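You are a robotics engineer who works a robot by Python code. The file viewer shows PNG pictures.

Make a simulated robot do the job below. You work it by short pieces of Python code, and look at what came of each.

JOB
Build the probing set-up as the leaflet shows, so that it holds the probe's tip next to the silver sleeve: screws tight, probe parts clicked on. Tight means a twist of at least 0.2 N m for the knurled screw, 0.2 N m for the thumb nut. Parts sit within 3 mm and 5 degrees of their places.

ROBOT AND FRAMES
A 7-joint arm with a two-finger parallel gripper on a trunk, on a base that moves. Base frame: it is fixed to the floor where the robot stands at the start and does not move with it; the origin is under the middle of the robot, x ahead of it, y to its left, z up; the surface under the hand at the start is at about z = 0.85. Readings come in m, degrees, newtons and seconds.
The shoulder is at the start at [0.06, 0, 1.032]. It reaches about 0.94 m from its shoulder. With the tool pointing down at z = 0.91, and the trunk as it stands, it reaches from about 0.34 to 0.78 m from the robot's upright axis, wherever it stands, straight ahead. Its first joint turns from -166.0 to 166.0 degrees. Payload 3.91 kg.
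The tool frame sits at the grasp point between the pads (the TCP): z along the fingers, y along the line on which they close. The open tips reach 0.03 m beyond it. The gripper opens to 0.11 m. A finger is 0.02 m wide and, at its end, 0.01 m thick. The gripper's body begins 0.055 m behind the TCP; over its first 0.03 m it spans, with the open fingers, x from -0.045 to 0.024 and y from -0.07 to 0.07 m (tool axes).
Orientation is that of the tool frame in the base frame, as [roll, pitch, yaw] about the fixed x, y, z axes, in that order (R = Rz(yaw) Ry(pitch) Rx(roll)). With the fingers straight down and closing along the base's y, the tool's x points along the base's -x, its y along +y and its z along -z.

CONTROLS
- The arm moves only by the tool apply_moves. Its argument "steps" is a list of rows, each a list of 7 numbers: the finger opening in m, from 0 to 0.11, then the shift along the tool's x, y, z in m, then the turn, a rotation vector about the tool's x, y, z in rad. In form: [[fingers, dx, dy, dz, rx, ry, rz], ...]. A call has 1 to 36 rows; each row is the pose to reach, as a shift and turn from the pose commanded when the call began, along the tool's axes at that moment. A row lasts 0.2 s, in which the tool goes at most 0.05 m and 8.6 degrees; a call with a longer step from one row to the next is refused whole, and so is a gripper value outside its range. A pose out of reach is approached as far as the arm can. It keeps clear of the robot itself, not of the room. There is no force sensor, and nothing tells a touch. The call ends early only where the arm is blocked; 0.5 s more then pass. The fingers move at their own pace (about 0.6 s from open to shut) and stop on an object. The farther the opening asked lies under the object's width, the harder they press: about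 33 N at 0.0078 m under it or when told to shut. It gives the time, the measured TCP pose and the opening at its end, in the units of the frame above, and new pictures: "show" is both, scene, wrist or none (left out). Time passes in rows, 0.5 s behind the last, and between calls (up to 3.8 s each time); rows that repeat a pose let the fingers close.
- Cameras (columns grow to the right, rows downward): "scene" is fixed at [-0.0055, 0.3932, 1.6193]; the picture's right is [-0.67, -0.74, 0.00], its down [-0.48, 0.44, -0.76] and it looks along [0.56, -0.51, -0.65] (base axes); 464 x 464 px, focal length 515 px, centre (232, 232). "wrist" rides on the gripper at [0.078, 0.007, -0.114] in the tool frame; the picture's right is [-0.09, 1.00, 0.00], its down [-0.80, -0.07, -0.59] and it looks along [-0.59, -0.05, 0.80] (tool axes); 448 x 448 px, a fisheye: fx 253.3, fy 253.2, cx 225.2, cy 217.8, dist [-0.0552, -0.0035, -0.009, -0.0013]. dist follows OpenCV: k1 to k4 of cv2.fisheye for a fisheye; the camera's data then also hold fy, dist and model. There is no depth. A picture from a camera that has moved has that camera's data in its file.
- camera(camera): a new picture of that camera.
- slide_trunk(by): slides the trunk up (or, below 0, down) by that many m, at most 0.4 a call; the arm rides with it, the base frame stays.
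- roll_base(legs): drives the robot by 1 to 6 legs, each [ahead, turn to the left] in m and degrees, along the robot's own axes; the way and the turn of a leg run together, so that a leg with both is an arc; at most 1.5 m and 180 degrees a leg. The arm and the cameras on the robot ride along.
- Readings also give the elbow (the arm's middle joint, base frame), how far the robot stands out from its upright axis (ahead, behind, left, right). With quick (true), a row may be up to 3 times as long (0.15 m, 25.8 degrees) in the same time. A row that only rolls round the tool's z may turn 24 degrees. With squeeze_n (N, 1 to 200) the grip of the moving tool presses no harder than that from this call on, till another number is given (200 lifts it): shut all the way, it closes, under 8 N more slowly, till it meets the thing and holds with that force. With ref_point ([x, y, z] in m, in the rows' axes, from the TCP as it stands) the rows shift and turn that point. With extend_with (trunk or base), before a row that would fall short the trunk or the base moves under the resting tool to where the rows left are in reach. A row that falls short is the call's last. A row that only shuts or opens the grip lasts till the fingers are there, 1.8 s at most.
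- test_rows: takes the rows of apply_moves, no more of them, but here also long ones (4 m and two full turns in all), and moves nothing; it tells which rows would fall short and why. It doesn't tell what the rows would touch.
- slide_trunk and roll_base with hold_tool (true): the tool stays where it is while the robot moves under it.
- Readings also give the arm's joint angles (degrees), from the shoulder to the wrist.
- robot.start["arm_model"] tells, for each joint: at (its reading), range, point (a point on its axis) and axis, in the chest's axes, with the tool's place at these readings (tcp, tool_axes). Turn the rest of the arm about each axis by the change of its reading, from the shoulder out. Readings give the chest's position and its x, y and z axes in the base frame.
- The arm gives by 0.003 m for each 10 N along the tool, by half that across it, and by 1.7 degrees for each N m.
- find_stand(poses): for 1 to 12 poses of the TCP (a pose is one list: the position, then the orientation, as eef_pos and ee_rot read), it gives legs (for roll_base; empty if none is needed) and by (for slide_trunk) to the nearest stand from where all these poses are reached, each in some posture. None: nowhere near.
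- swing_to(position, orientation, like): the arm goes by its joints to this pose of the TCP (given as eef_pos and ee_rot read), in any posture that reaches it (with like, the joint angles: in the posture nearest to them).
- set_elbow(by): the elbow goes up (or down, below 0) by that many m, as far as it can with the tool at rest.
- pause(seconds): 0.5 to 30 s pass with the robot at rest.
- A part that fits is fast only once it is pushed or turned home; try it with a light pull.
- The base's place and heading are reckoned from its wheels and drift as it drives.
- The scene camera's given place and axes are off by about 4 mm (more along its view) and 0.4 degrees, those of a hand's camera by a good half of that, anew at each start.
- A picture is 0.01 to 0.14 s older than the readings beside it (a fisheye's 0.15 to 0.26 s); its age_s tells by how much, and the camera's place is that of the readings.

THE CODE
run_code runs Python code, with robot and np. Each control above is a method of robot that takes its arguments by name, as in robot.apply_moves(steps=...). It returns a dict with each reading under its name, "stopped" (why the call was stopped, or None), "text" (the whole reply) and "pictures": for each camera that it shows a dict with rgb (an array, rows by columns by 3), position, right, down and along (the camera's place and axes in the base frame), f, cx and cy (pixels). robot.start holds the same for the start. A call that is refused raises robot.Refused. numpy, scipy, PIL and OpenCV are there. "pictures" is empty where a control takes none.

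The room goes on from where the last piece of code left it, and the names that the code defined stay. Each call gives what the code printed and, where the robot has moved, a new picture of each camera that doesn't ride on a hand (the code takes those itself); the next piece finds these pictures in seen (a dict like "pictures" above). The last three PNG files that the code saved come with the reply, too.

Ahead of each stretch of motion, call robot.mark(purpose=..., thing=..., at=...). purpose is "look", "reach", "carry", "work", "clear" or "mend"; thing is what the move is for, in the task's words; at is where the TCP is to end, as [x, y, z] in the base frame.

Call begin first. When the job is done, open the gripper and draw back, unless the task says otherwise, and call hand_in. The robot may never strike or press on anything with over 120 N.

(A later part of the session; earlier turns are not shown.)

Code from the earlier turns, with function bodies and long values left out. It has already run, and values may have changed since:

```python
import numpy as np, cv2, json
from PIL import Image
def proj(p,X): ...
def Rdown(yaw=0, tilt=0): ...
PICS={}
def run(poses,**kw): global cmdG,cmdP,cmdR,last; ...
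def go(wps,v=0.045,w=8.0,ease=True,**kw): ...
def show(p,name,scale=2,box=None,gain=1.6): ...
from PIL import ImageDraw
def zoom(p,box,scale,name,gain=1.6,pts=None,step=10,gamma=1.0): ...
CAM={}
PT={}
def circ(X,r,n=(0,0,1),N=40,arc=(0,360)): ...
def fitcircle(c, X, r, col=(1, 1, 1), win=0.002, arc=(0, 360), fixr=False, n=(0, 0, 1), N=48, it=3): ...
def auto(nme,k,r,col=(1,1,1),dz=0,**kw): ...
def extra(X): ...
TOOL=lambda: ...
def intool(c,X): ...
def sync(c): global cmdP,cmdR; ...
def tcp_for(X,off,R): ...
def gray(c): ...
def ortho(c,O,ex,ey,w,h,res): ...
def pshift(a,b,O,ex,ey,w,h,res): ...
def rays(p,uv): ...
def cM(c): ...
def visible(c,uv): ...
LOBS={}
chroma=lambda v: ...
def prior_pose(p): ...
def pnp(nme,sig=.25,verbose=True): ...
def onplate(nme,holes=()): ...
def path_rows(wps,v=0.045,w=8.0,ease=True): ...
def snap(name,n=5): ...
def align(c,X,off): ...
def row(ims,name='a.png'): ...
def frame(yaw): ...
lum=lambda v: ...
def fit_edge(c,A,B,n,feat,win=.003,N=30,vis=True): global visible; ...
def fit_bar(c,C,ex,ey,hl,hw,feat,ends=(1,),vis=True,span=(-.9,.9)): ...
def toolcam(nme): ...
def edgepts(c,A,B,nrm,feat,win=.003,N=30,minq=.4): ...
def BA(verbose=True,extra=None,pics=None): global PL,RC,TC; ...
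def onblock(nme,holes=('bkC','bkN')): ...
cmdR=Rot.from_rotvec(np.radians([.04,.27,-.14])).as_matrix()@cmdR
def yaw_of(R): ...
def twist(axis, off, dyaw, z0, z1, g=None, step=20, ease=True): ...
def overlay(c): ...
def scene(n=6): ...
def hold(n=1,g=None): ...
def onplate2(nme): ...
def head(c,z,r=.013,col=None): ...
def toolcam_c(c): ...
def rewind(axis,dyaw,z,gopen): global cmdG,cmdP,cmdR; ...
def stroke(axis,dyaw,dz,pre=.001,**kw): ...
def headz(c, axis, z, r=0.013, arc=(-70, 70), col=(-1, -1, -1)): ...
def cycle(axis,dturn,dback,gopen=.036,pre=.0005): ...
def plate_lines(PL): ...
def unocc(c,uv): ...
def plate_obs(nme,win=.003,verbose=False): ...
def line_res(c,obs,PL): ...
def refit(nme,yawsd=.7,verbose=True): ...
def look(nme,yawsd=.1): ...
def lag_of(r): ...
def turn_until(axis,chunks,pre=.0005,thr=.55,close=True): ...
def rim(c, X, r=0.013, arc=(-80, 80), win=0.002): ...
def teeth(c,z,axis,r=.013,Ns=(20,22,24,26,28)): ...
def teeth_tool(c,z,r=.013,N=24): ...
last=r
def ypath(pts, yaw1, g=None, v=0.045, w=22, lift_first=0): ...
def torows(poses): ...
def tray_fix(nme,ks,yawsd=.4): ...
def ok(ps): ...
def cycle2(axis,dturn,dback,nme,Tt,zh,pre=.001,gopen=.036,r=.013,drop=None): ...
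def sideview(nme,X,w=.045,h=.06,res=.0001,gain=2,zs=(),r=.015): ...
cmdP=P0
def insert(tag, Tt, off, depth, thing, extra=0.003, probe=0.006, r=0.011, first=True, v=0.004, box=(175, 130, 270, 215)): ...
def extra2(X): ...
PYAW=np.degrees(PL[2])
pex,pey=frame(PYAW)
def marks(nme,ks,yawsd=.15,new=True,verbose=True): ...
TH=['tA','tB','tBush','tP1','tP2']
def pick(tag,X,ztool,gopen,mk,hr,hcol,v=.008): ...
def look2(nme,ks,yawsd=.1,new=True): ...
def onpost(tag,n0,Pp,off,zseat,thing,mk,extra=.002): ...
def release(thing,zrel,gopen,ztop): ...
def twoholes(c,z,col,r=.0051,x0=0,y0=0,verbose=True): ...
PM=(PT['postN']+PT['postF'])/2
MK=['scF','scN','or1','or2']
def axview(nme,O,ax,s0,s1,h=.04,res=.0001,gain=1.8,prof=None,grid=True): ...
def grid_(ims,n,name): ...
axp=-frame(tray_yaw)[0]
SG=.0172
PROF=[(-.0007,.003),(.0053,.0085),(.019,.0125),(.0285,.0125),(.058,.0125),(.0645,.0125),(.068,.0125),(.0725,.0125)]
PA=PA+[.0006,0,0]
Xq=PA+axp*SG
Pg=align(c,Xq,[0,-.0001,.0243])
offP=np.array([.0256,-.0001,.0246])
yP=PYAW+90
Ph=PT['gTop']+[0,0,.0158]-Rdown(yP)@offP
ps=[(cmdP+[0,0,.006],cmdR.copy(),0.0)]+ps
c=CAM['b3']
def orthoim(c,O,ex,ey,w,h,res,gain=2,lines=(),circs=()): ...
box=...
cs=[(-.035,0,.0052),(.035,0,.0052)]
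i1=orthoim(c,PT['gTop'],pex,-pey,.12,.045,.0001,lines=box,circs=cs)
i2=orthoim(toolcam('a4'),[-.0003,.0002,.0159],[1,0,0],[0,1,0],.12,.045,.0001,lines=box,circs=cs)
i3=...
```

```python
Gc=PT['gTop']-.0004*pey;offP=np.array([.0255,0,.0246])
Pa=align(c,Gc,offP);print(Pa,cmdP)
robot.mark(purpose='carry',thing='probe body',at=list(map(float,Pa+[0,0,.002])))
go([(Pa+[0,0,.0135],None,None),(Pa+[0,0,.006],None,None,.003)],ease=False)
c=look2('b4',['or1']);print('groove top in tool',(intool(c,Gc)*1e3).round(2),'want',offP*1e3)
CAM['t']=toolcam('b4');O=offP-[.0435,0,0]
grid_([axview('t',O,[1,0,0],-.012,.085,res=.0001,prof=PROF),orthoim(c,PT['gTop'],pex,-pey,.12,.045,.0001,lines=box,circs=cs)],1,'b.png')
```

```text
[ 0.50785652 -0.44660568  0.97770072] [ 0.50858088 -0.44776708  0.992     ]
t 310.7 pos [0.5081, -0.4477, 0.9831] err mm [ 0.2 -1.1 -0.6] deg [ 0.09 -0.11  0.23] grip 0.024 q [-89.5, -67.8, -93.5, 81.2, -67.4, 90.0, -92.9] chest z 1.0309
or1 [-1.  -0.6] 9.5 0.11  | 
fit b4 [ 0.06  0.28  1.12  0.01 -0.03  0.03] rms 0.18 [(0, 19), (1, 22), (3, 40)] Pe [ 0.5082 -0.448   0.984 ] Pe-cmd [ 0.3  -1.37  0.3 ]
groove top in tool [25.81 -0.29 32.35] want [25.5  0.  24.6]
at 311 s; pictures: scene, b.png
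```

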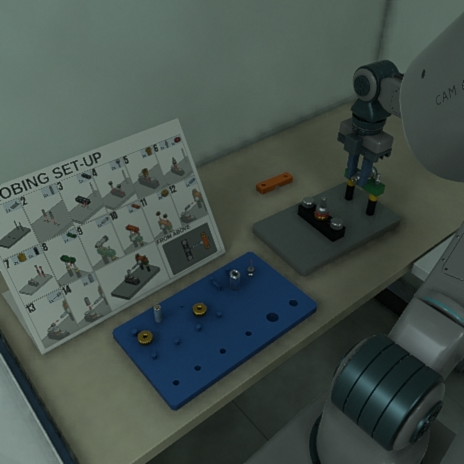

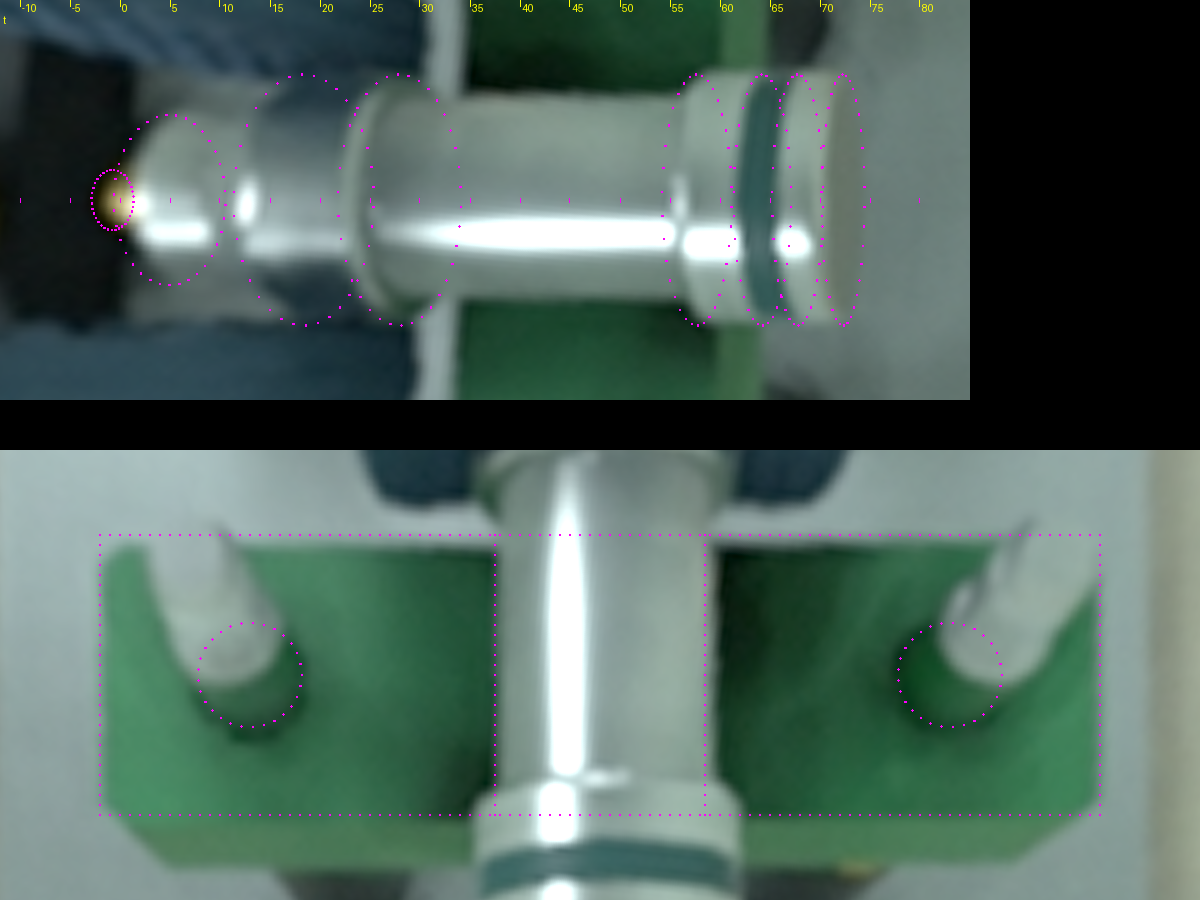

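```python
Pa=align(c,Gc-.0001*pey,offP);print(Pa,cmdP)
go([(Pa+[0,0,.001],None,None,.0022)],ease=False)
c=look2('b5',['or1']);print('groove top in tool',(intool(c,Gc)*1e3).round(2),'want',offP*1e3)
CAM['t']=toolcam('b5');O=offP-[.0435,0,0]
grid_([axview('t',O,[1,0,0],-.012,.085,res=.0001,prof=PROF),orthoim(c,PT['gTop'],pex,-pey,.12,.045,.0001,lines=box,circs=cs)],1,'b.png')
```

```text
[ 0.50811556 -0.44702937  0.97595387] [ 0.50785652 -0.44660568  0.98370072]
t 311.9 pos [0.5096, -0.4486, 0.9766] err mm [ 1.5 -1.6 -0.4] deg [-0.01 -0.1   0.23] grip 0.024 q [-89.5, -68.1, -93.9, 81.6, -67.8, 89.5, -92.8] chest z 1.0309
or1 [-0.7 -0.1] 9.4 0.13  | 
fit b5 [-0.34 -1.02  0.3  -0.02 -0.01 -0.01] rms 0.16 [(0, 19), (1, 22), (3, 40)] Pe [ 0.5083 -0.4486  0.9769] Pe-cmd [ 0.15 -1.53 -0.09]
groove top in tool [25.17 -0.14 25.27] want [25.5  0.  24.6]
at 312 s; pictures: scene, b.png
```

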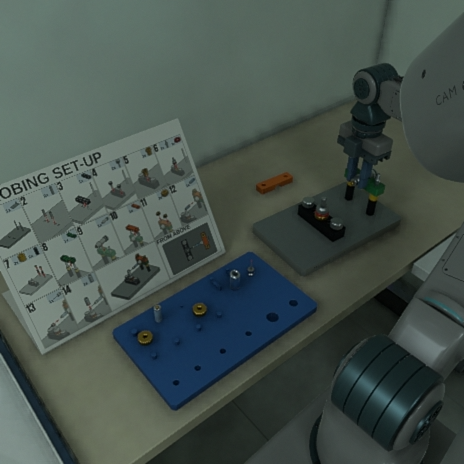

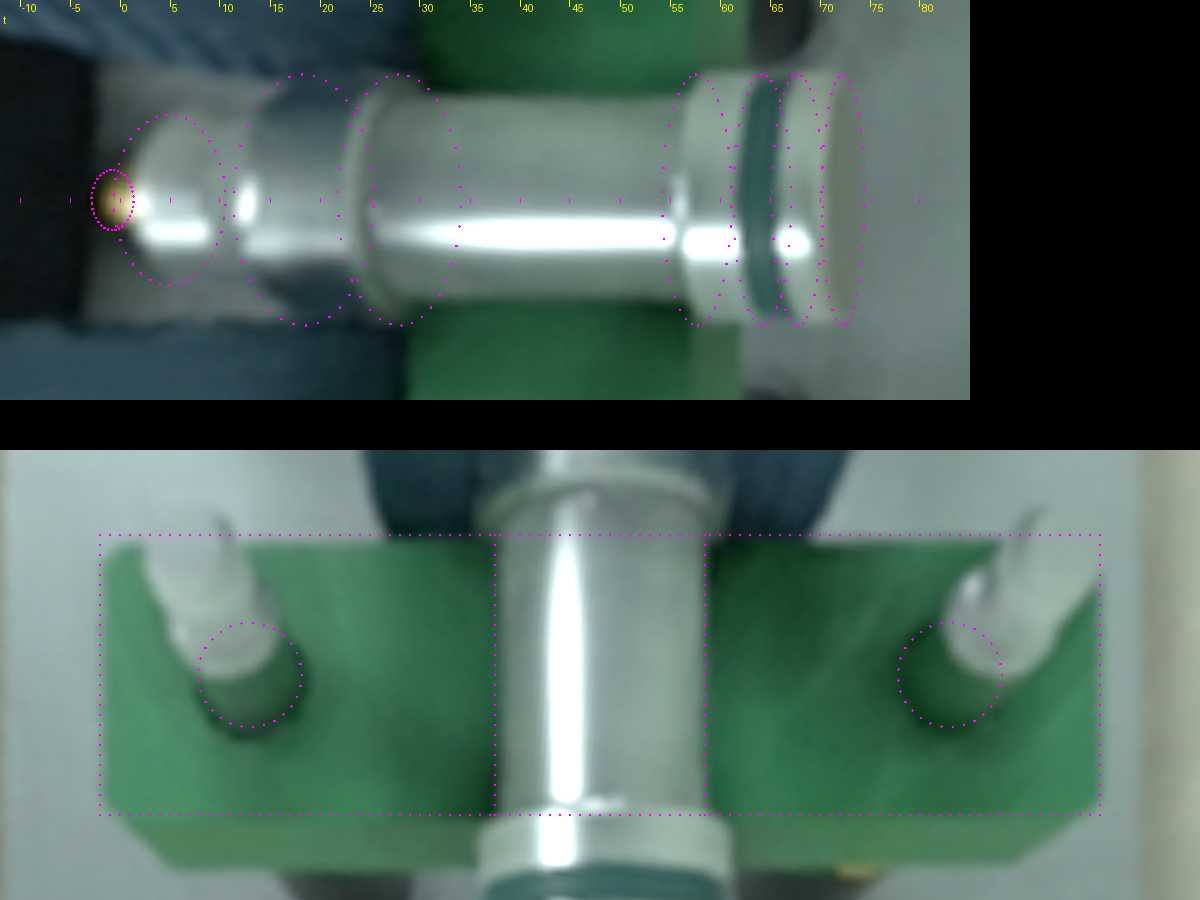

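```python
robot.mark(purpose='work',thing='probe body',at=list(map(float,cmdP-[0,0,.001])))
go([(cmdP-[0,0,.0022],None,None,.0022)],ease=False)
c=look2('b6',['or1']);print('groove top in tool',(intool(c,Gc)*1e3).round(2),'want',offP*1e3)
CAM['t']=toolcam('b6');O=offP-[.0435,0,0]
grid_([axview('t',O,[1,0,0],-.012,.085,res=.0001,prof=PROF),orthoim(c,PT['gTop'],pex,-pey,.12,.045,.0001,lines=box,circs=cs)],1,'b.png')
```

```text
t 312.3 pos [0.5096, -0.4485, 0.9765] err mm [ 1.5 -1.5  1.7] deg [-0.21 -0.07  0.23] grip 0.024 q [-89.5, -68.1, -93.9, 81.7, -67.9, 89.3, -92.7] chest z 1.031
or1 [-0.4 -0.3] 9.4 0.15  | 
fit b6 [-0.19  0.09  0.12  0.01 -0.01  0.01] rms 0.15 [(0, 19), (1, 22), (3, 40)] Pe [ 0.508  -0.4484  0.9769] Pe-cmd [-0.07 -1.33  2.13]
groove top in tool [25.29 -0.36 25.35] want [25.5  0.  24.6]
at 312 s; pictures: scene, b.png
```

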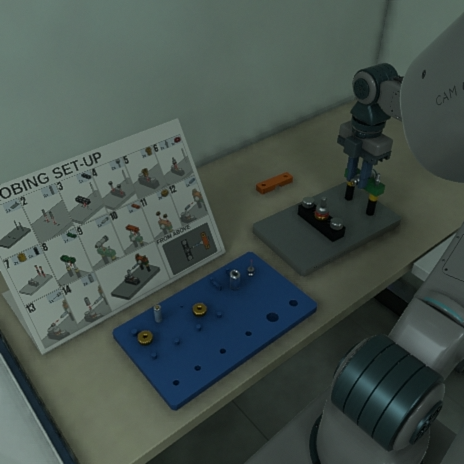

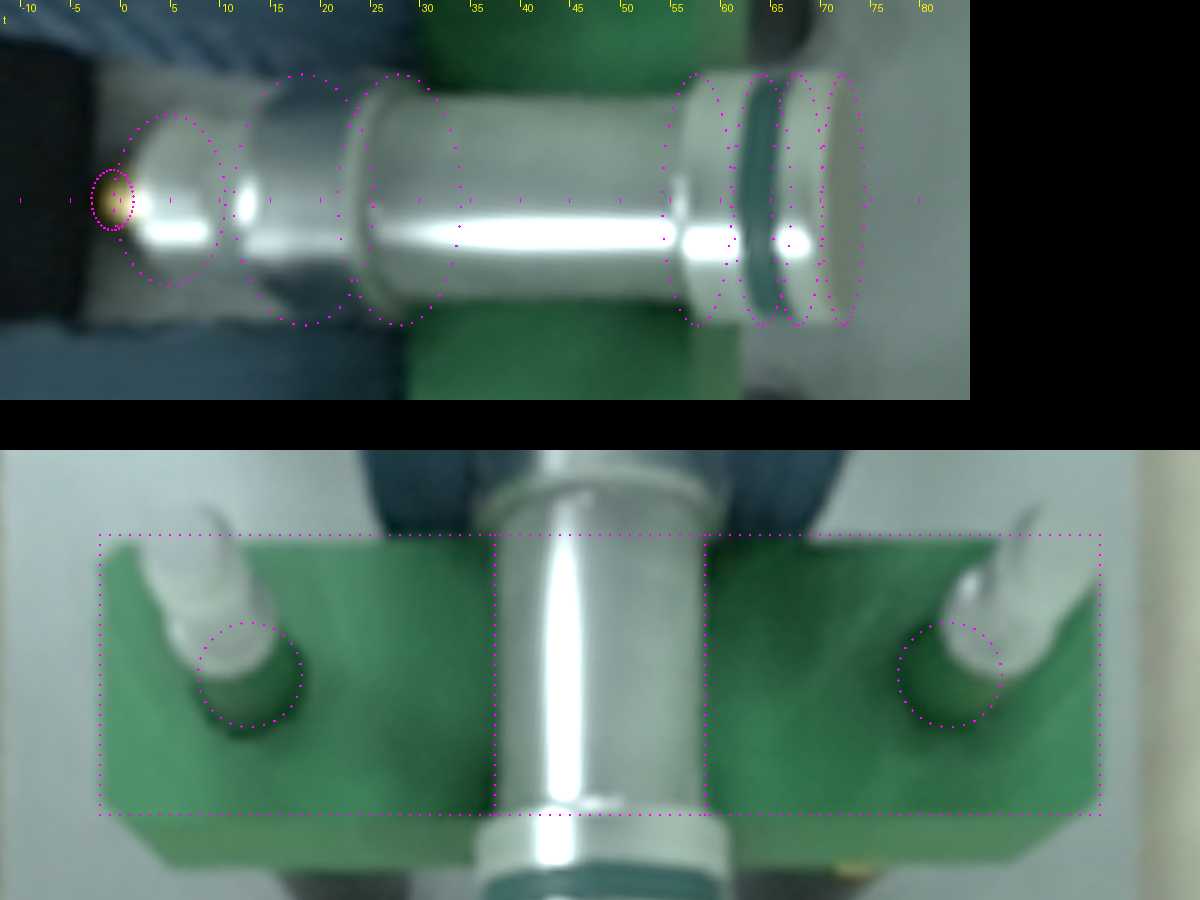

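```python
PT['pW']=np.array([*Gc[:2],.9523])
OC=(PT['or1']+PT['or2'])/2;d=PT['or2']-PT['or1'];oy=np.degrees(np.arctan2(d[1],d[0]))-90;print(OC,oy)
release('probe body',.9772,.038,1.016)
ps=ypath([(cmdP[0]+.03,cmdP[1]+.006,1.024),(0.61,-0.428,1.015),(OC[0]-.01,OC[1]-.002,0.94),(OC[0],OC[1],0.908)],oy,g=.11,v=.036,w=8.3,lift_first=.05)
if ok(ps):
    robot.mark(purpose='reach',thing='orange clamp',at=[float(OC[0]),float(OC[1]),0.8825])
    run(ps);YU=oy
    c=look2('c1',['or1','or2']);show(c,'a.png',2)
    print(intool(c,OC)*1e3)
```

```text
[ 0.71758101 -0.40696294  0.86293576] -8.144090004324141
t 313.7 pos [0.5072, -0.4456, 1.0153] err mm [-0.9  1.4 -0.7] deg [-0.32 -0.16 -0.27] grip 0.0378 q [-89.9, -65.3, -92.2, 79.1, -65.5, 92.4, -93.5] chest z 1.0309
t 317.0 pos [0.7173, -0.4069, 0.9071] err mm [-0.3  0.1 -0.9] deg [ 0.06 -0.31  0.14] grip 0.1099 q [-128.1, -76.3, -111.6, 37.7, -64.5, 87.9, -9.0] chest z 1.0309
or1 [-0.6  0.4] 10.4 0.15  | or2 [-0.8  0. ] 10.2 0.12  | 
fit c1 [ 0.43 -0.14  0.52  0.   -0.   -0.01] rms 0.33 [] Pe [ 0.7177 -0.4072  0.907 ] Pe-cmd [ 0.14 -0.24 -0.98]
[ 0.41422646  0.13708875 44.08706914]
at 317 s; pictures: scene, a.png
```

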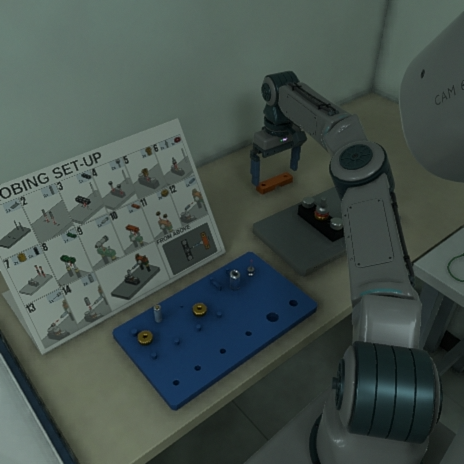

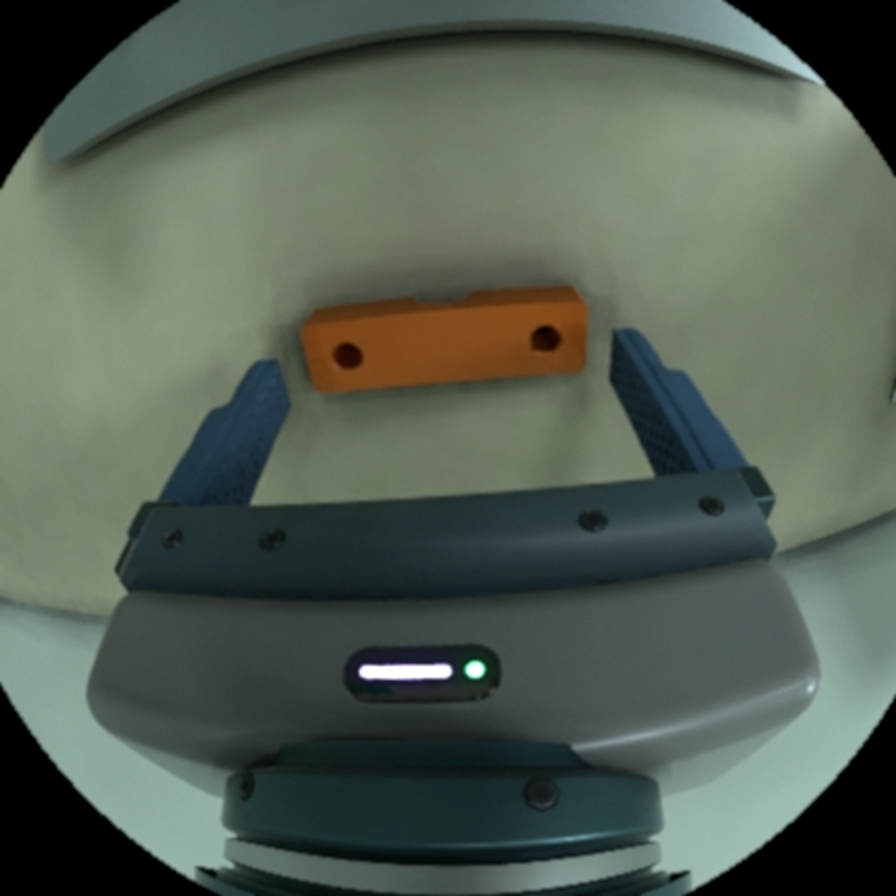

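```python
def twoholesY(c,z,col,r=.0051,x0=0,y0=0):
    t=toolcam_c(c);out=[]
    for sg in(1,-1):
        X,r_,e=fitcircle(t,[x0,y0+sg*.035,z],r,col,win=.003);X,r_,e=fitcircle(t,X,r_,col,win=.0015);out.append(X)
        print('hole',sg,(X*1e3).round(2),round(r_*2e3,2),round(e*1e3,2))
    o=np.array(t['position']);k=.07/np.linalg.norm(out[0]-out[1]);s=[o+(X-o)*k for X in out]
    C=(out[0]+out[1])/2;d=out[0]-out[1];ang=np.degrees(np.arctan2(-d[0],d[1]))
    print('centre',(C*1e3).round(2),'ang',round(ang,2),'spacing',round(np.linalg.norm(d)*1e3,2),'rescaled',((s[0]+s[1])/2*1e3).round(2))
    return C,ang,(s[0]+s[1])/2
C,ang,Cs=twoholesY(c,.0441,(1,0,0))
grid_([orthoim(toolcam('c1'),C,[0,1,0],[-1,0,0],.12,.055,.0001,lines=box,circs=cs),orthoim(toolcam('c1'),C+[.014,0,.007],[0,1,0],[0,0,1],.12,.03,.0001,lines=[(-.05,-.007,.05,-.007),(-.05,.007,.05,.007)],circs=[(0,.008,.0105)])],1,'a.png')
```

```text
hole 1 [ 0.56 35.13 44.1 ] 10.25 0.12
hole -1 [  0.33 -34.89  44.1 ] 10.4 0.15
centre [ 0.45  0.12 44.1 ] ang -0.18 spacing 70.02 rescaled [ 0.46  0.12 44.07]
at 317 s; pictures: a.png
```

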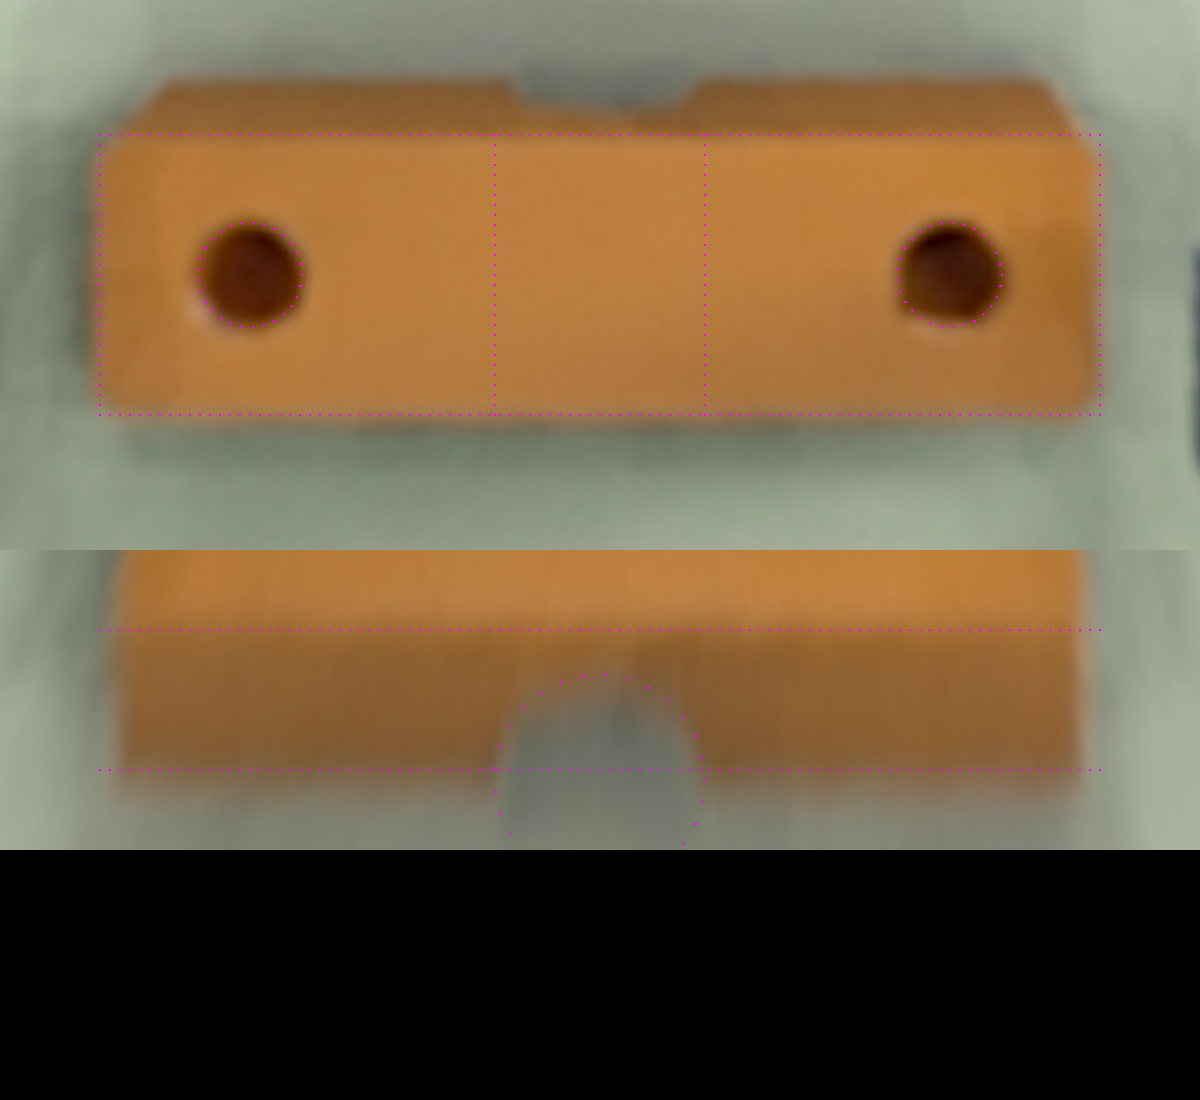

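```python
c=CAM['c1'];Xo=c['Pe']+c['Re']@C
Pg=align(c,Xo,[0,0,.0195]);print(Pg)
go([(Pg+[0,0,.012],None,.11),(Pg,None,.11,.007)])
run(hold(1,0.0))
c=snap('c2');C,ang,Cs=twoholesY(c,.0195,(1,0,0));show(c,'a.png',2)
```

```text
[ 0.71729358 -0.40675928  0.8833982 ]
t 318.1 pos [0.7179, -0.4075, 0.8836] err mm [ 0.6 -0.7  0.2] deg [ 0.06 -0.31  0.14] grip 0.1099 q [-127.5, -77.8, -112.0, 39.4, -65.1, 85.7, -8.3] chest z 1.0309
t 319.1 pos [0.7174, -0.4075, 0.8834] err mm [ 0.1 -0.7  0. ] deg [ 0.06 -0.31  0.14] grip 0.099 q [-127.3, -77.8, -112.0, 39.6, -65.1, 85.7, -8.3] chest z 1.0309
hole 1 [ 0.34 34.53 19.5 ] 10.59 0.15
hole -1 [  0.21 -34.94  19.5 ] 10.71 0.18
centre [ 0.28 -0.2  19.5 ] ang -0.11 spacing 69.47 rescaled [-0.32 -0.27 20.52]
at 319 s; pictures: scene, a.png
```

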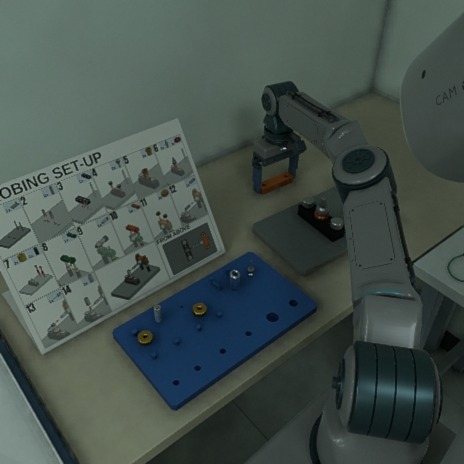

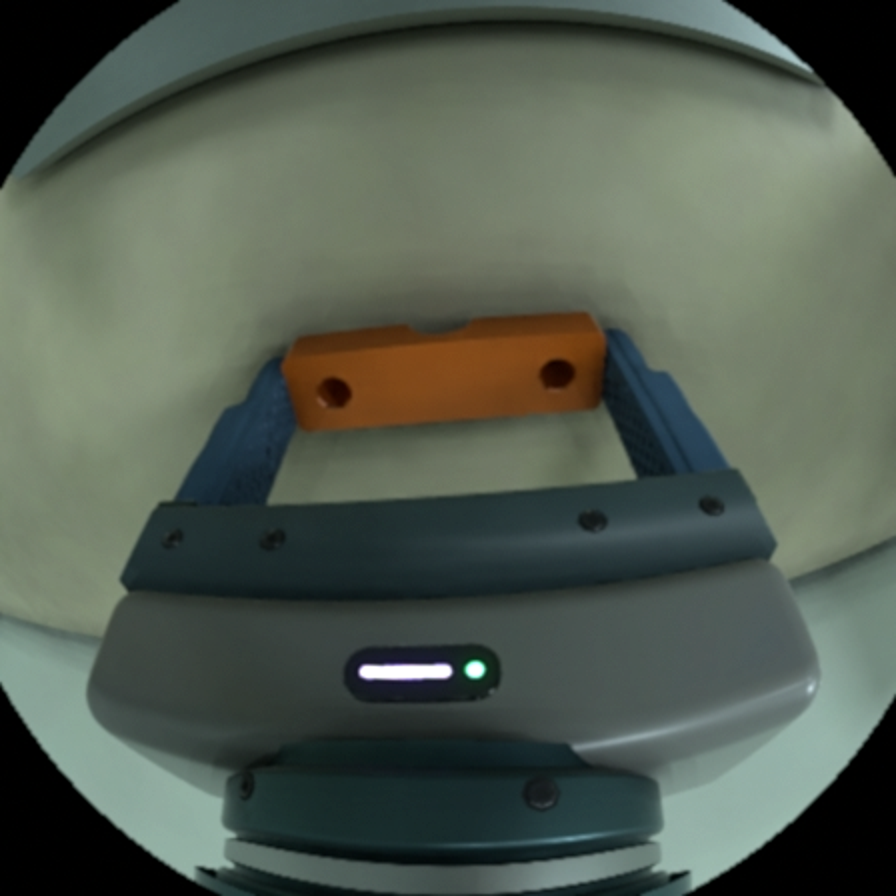

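```python
offO=np.array([-.0003,-.0002,.0345]);MK=['scF','scN']
Ph=PM+[0,0,.0045]-Rdown(yP)@offO
ps=ypath([(cmdP[0]-.003,cmdP[1],0.91),(0.665,-0.425,1.005),(0.62,-0.44,1.028),(Ph[0]+.012,Ph[1]+.002,1.026),Ph],yP,v=.034,w=8.3,lift_first=.08)
if ok(ps):
    robot.mark(purpose='carry',thing='orange clamp',at=list(map(float,Ph)))
    run(ps);YU=yP
    c=look2('c3',MK);C,ang,Cs=twoholesY(c,.0205,(1,0,0));show(c,'a.png',2)
    print('posts in tool',(intool(c,PT['postN'])*1e3).round(2),(intool(c,PT['postF'])*1e3).round(2))
    grid_([orthoim(c,PT['gTop'],pex,-pey,.13,.08,.0001,lines=box,circs=cs)],1,'b.png')
```

```text
t 322.2 pos [0.5049, -0.4731, 1.0183] err mm [-0.3  0.3  0.6] deg [-0.11 -0.09 -0.07] grip 0.099 q [-91.2, -65.3, -94.2, 73.2, -65.2, 93.2, -98.4] chest z 1.0309

fit c3 [ 1.27  0.09 -1.91 -0.01 -0.03 -0.05] rms 0.48 [(0, 11), (1, 14), (3, 35)] Pe [ 0.5052 -0.4732  1.0167] Pe-cmd [ 0.02  0.29 -1.05]
hole 1 [-0.67 34.71 20.5 ] 10.38 0.18
hole -1 [ -0.62 -35.35  20.5 ] 10.59 0.15
centre [-0.65 -0.32 20.5 ] ang 0.05 spacing 70.06 rescaled [-0.58 -0.31 20.38]
posts in tool [ 0.05 34.84 37.88] [ -0.19 -35.15  38.01]
at 322 s; pictures: scene, a.png, b.png
```

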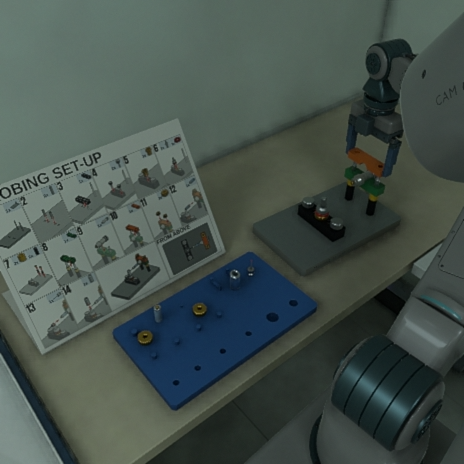

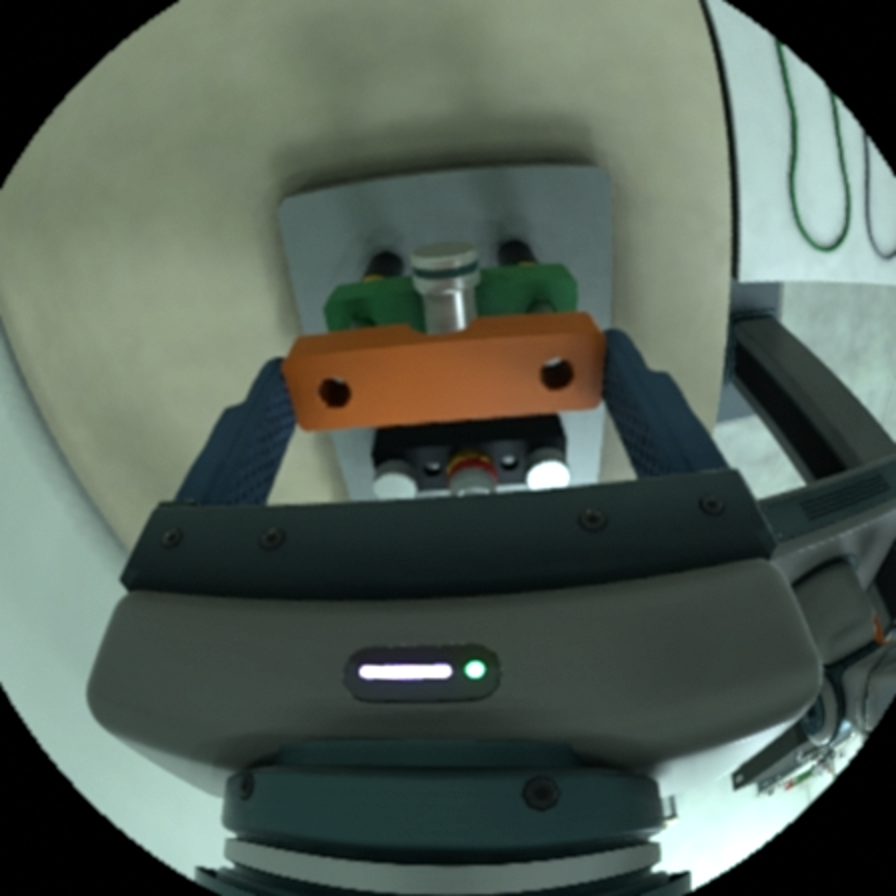

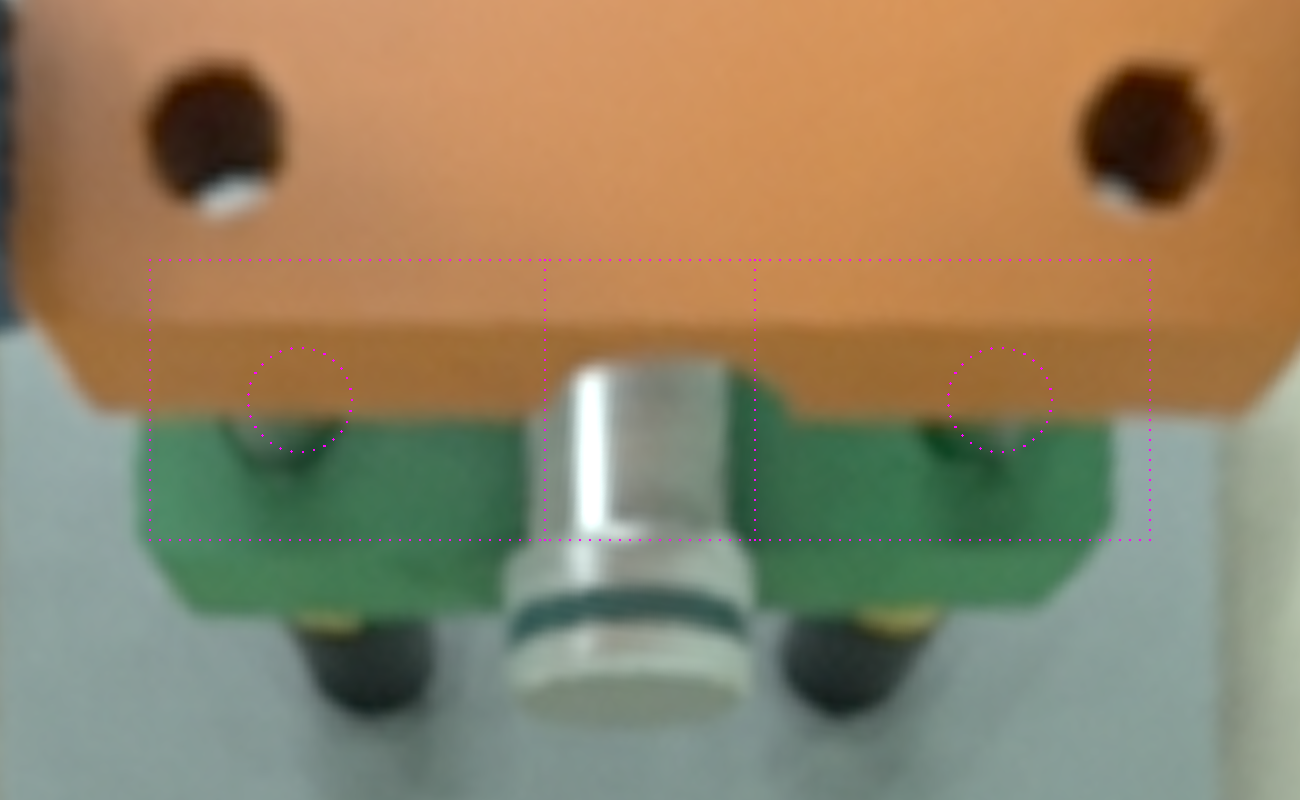

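```python
visible0=visible;HELD=None
def visible(c,uv):
    o=visible0(c,uv)
    if HELD is not None:
        hull=cv2.convexHull(proj(TOOL(),np.array(HELD)).astype(np.float32))
        o&=np.array([cv2.pointPolygonTest(hull,(float(a),float(b)),True)<-4 for a,b in uv])
    return o
HELD=[[x,y,z] for x in(-.016,.016) for y in(-.052,0,.052) for z in(.019,.036)]
c=look2('c3',MK)
print('posts in tool',(intool(c,PT['postN'])*1e3).round(2),(intool(c,PT['postF'])*1e3).round(2))
grid_([orthoim(c,PT['gTop'],pex,-pey,.13,.08,.0001,lines=box,circs=cs)],1,'b.png')
zoom(c,(120,70,330,255),5,'a.png',pts=np.vstack([d for i,d in LOBS['c3']]) if False else None)
```

```text
fit c3 [ 1.53  0.   -1.59 -0.   -0.03 -0.07] rms 0.49 [(0, 10), (1, 12), (3, 38)] Pe [ 0.5055 -0.4732  1.017 ] Pe-cmd [ 0.27  0.2  -0.74]
posts in tool [1.000e-02 3.511e+01 3.820e+01] [ -0.26 -34.89  38.33]
at 322 s; pictures: b.png, a.png
```

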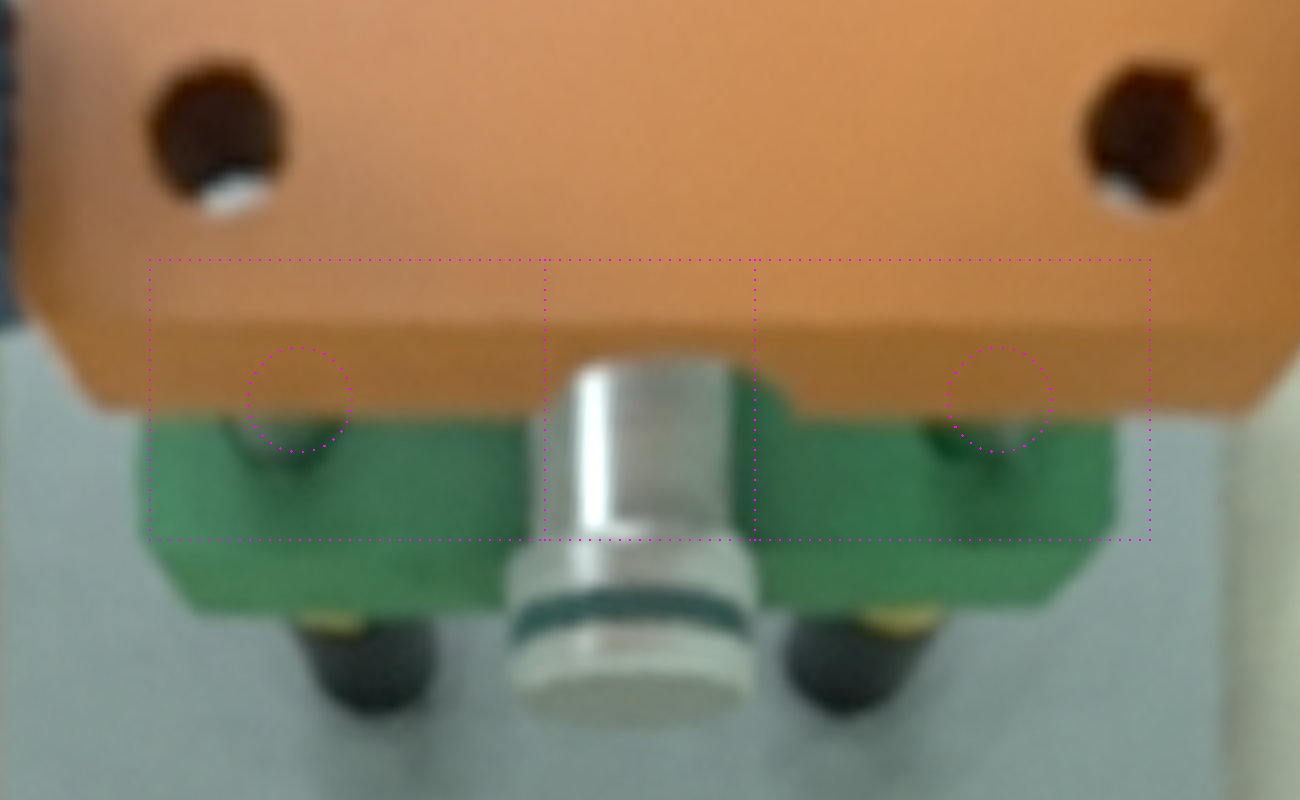

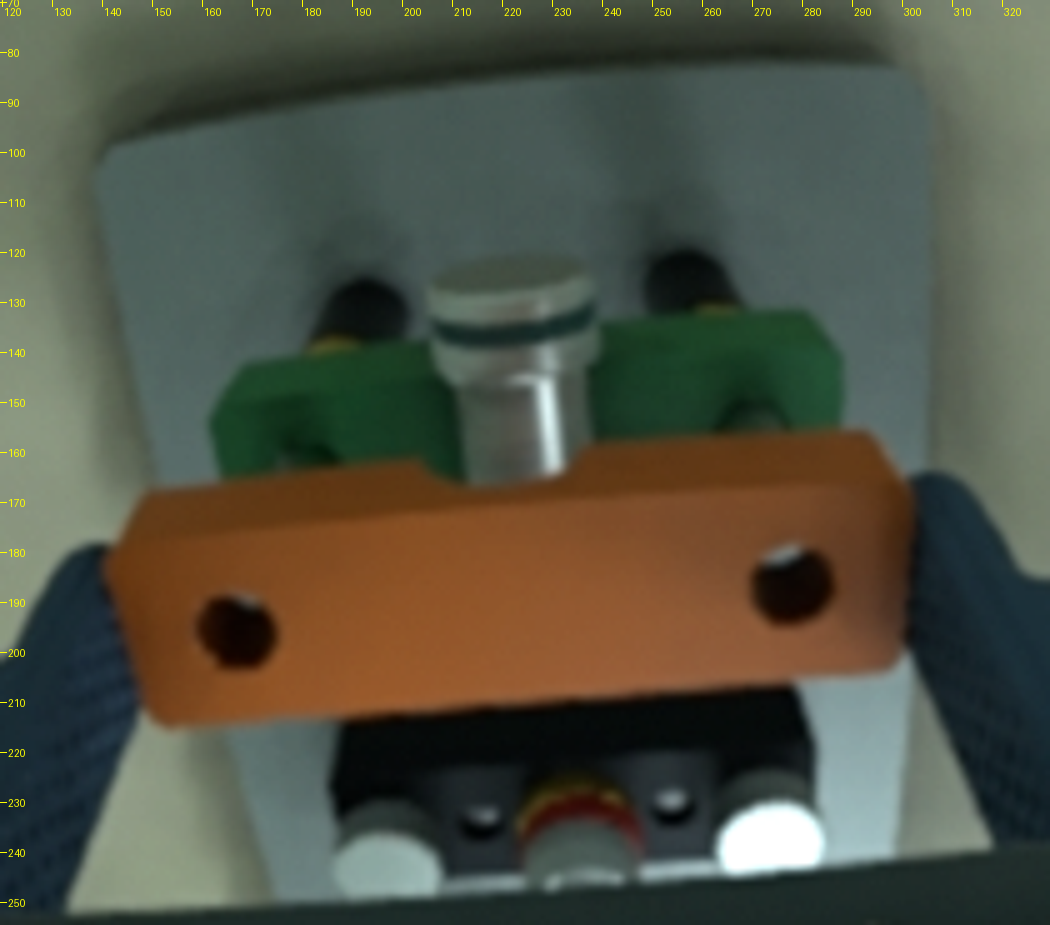

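```python
def settle():
    global last
    last=robot.pause(seconds=.5);print('t',last['time'],last['eef_pos'],last['grip_width'])
settle()
c=look2('c3',MK);C,ang,Cs=twoholesY(c,.0205,(1,0,0))
print('posts in tool',(intool(c,PT['postN'])*1e3).round(2),(intool(c,PT['postF'])*1e3).round(2))
grid_([orthoim(c,PT['gTop'],pex,-pey,.13,.08,.0001,lines=box,circs=cs)],1,'b.png')
```

```text
t 322.7 [0.5054, -0.4731, 1.0184] 0.099

fit c3 [ 0.79 -1.01  0.1  -0.02 -0.03 -0.03] rms 0.25 [(0, 14), (1, 11), (3, 37)] Pe [ 0.5053 -0.4743  1.0188] Pe-cmd [ 0.06 -0.81  1.03]
hole 1 [-0.72 34.75 20.5 ] 10.47 0.19
hole -1 [ -0.57 -35.38  20.5 ] 10.51 0.14
centre [-0.65 -0.32 20.5 ] ang 0.12 spacing 70.14 rescaled [-0.49 -0.3  20.24]
posts in tool [-1.03 35.02 39.98] [ -1.36 -34.98  40.07]
at 323 s; pictures: scene, b.png
```

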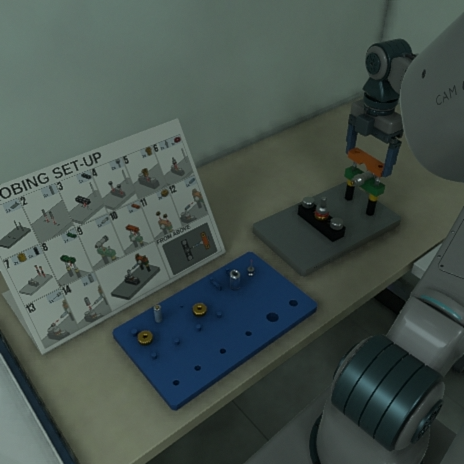

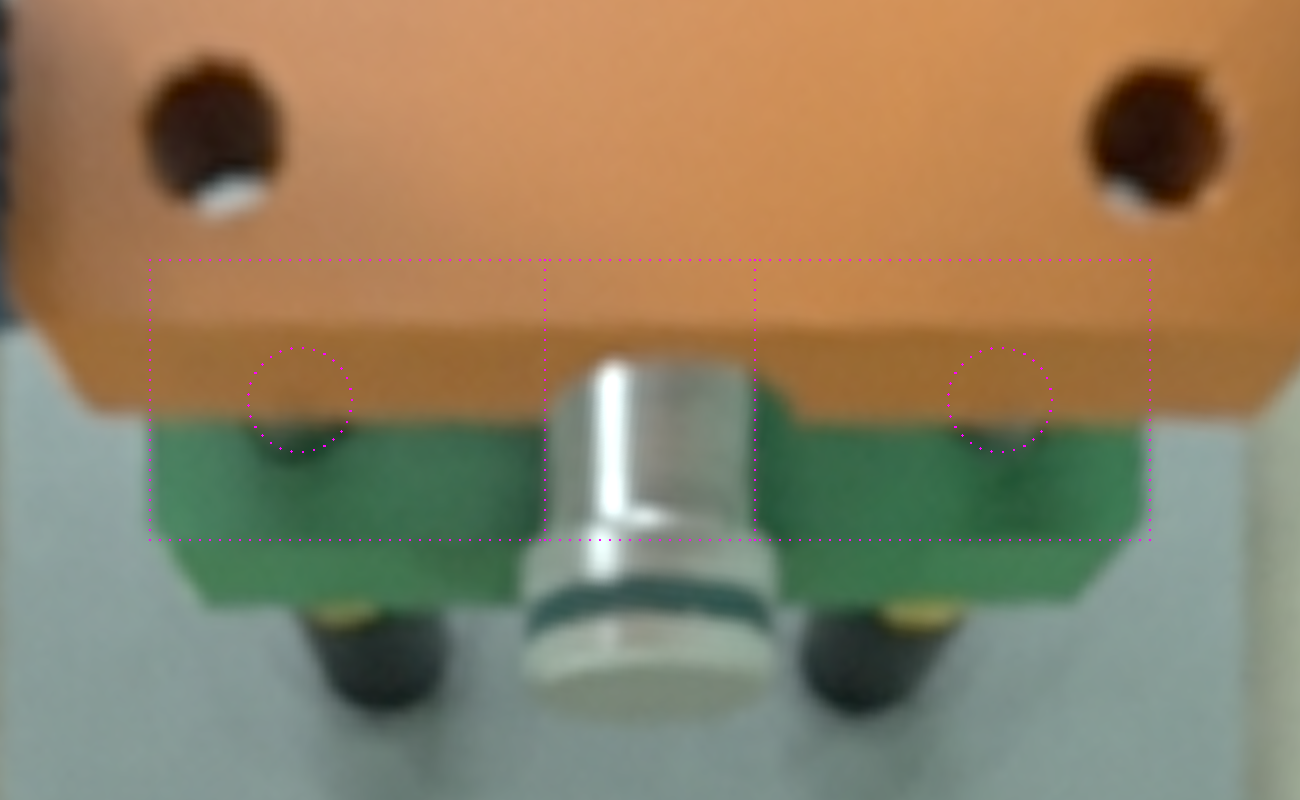

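```python
offO=np.array([-.0005,-.0003,.0344])
Pa=align(c,PM,offO);Rg=Rdown(yP+.25);print(Pa)
robot.mark(purpose='work',thing='orange clamp',at=[float(PM[0]),float(PM[1]),0.9875])
go([(Pa+[0,0,.0015],Rg,None),(Pa-[0,0,.0065],Rg,None,.0025)],ease=False);YU=yP+.25
c=look2('c4',MK);C,ang,Cs=twoholesY(c,.0204,(1,0,0))
print('posts in tool',(intool(c,PT['postN'])*1e3).round(2),(intool(c,PT['postF'])*1e3).round(2))
grid_([zoom(CAM[k],(125,110,325,225),6,None,gain=2,gamma=.7) for k in('c3','c4')],1,'a.png')
```

```text
[ 0.50500009 -0.47273285  1.01211054]
t 324.0 pos [0.5045, -0.4719, 1.005] err mm [-0.5  0.8 -0.6] deg [-0.11 -0.09 -0.12] grip 0.099 q [-90.8, -66.8, -93.7, 74.5, -66.8, 92.7, -97.8] chest z 1.0308

fit c4 [ 0.53 -1.58  0.42 -0.02 -0.02  0.  ] rms 0.28 [(0, 13), (1, 12), (3, 36)] Pe [ 0.5052 -0.4739  1.0059] Pe-cmd [ 0.17 -1.17  0.24]
hole 1 [-0.54 34.63 20.4 ] 10.72 0.14
hole -1 [ -0.45 -35.24  20.4 ] 10.59 0.13
centre [-0.49 -0.3  20.4 ] ang 0.08 spacing 69.86 rescaled [-0.65 -0.32 20.66]
posts in tool [-0.91 34.83 27.07] [ -0.73 -35.17  27.16]
at 324 s; pictures: scene, a.png
```

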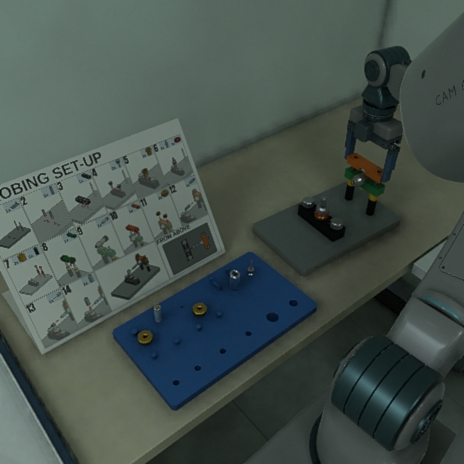

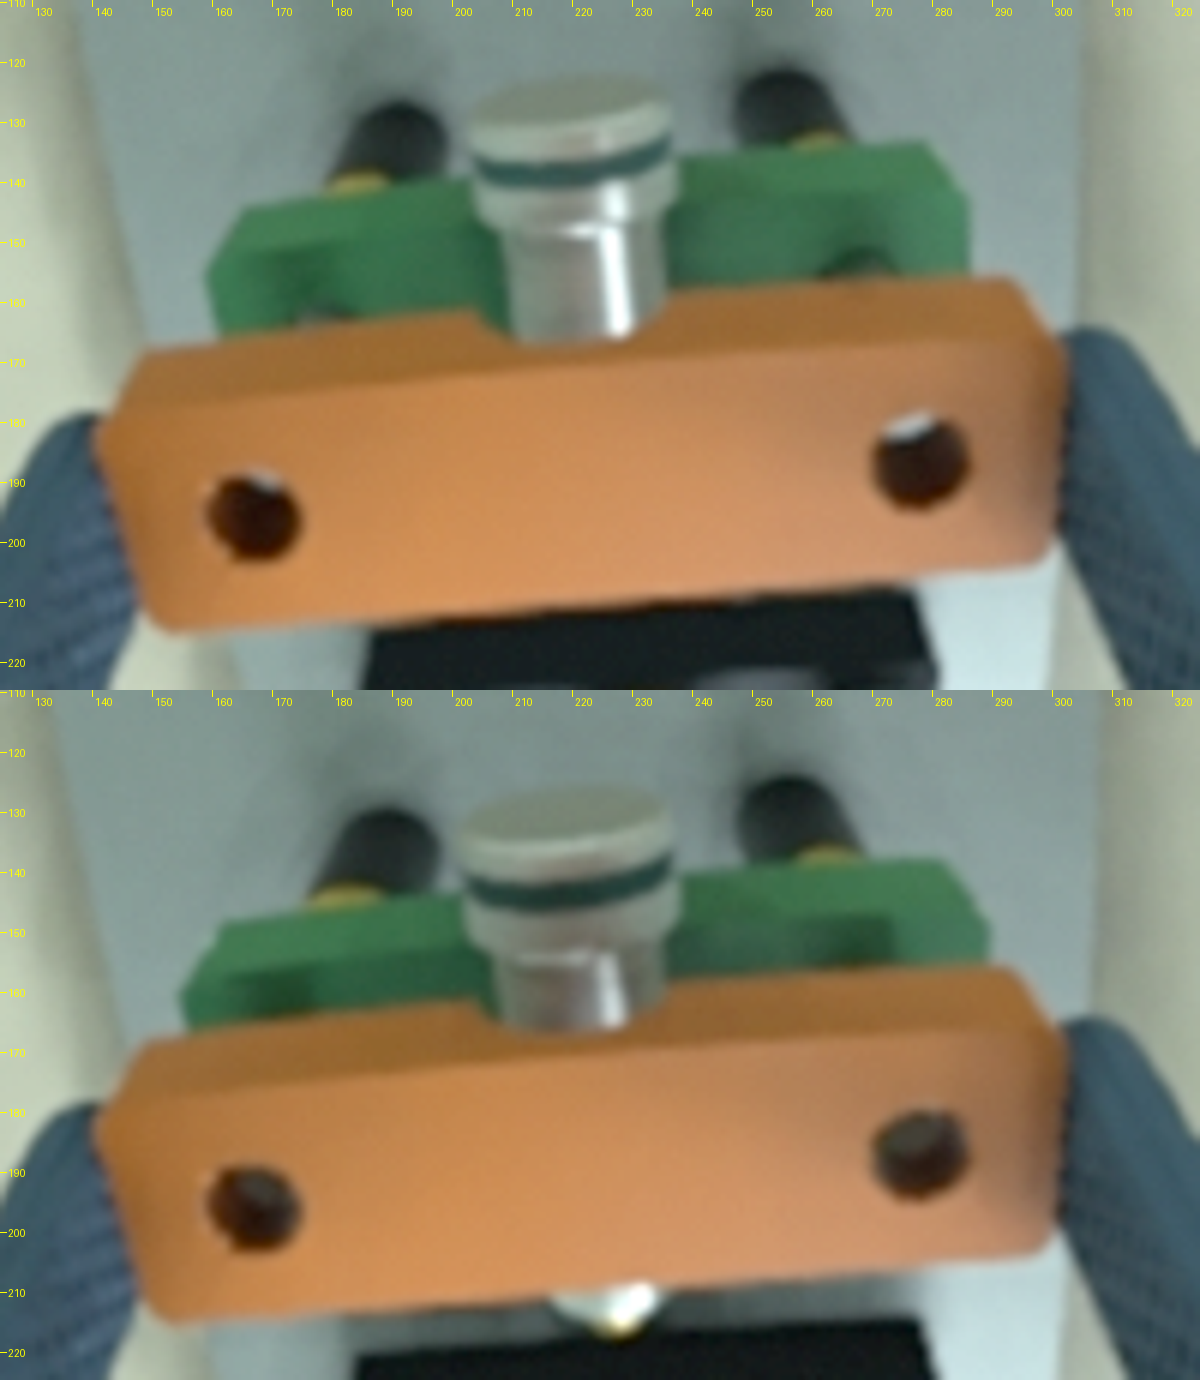

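```python
go([(np.array([Pa[0]+.0001,Pa[1],.9848]),None,None,.0035)])
c=look2('c5',MK);print('bottom at',c['Pe']+c['Re']@offO)
print('posts in tool',(intool(c,PT['postN'])*1e3).round(2),(intool(c,PT['postF'])*1e3).round(2))
grid_([zoom(CAM[k],(125,110,325,245),6,None,gain=2,gamma=.7) for k in('c5',)],1,'a.png')
CAM['s2']=PICS['s2']=scene(10)
row([sideview('s2',[PM[0],PM[1],.95],w=.14,h=.12,res=.0002,gain=2.5)],'b.png')
```

```text
t 325.5 pos [0.5049, -0.4733, 0.9872] err mm [-0.2 -0.6  2.4] deg [-0.1   0.01 -0.22] grip 0.099 q [-90.7, -68.0, -94.7, 75.7, -67.6, 91.2, -97.2] chest z 1.0309

fit c5 [ 0.31 -0.81 -0.05 -0.02 -0.01  0.01] rms 0.21 [(0, 12), (1, 7), (3, 34)] Pe [ 0.5055 -0.4739  0.9874] Pe-cmd [ 0.45 -1.14  2.6 ]
bottom at [ 0.50585455 -0.47346088  0.95299675]
posts in tool [-0.77 35.16  8.7 ] [ -0.63 -34.84   8.62]
at 326 s; pictures: scene, a.png, b.png
```

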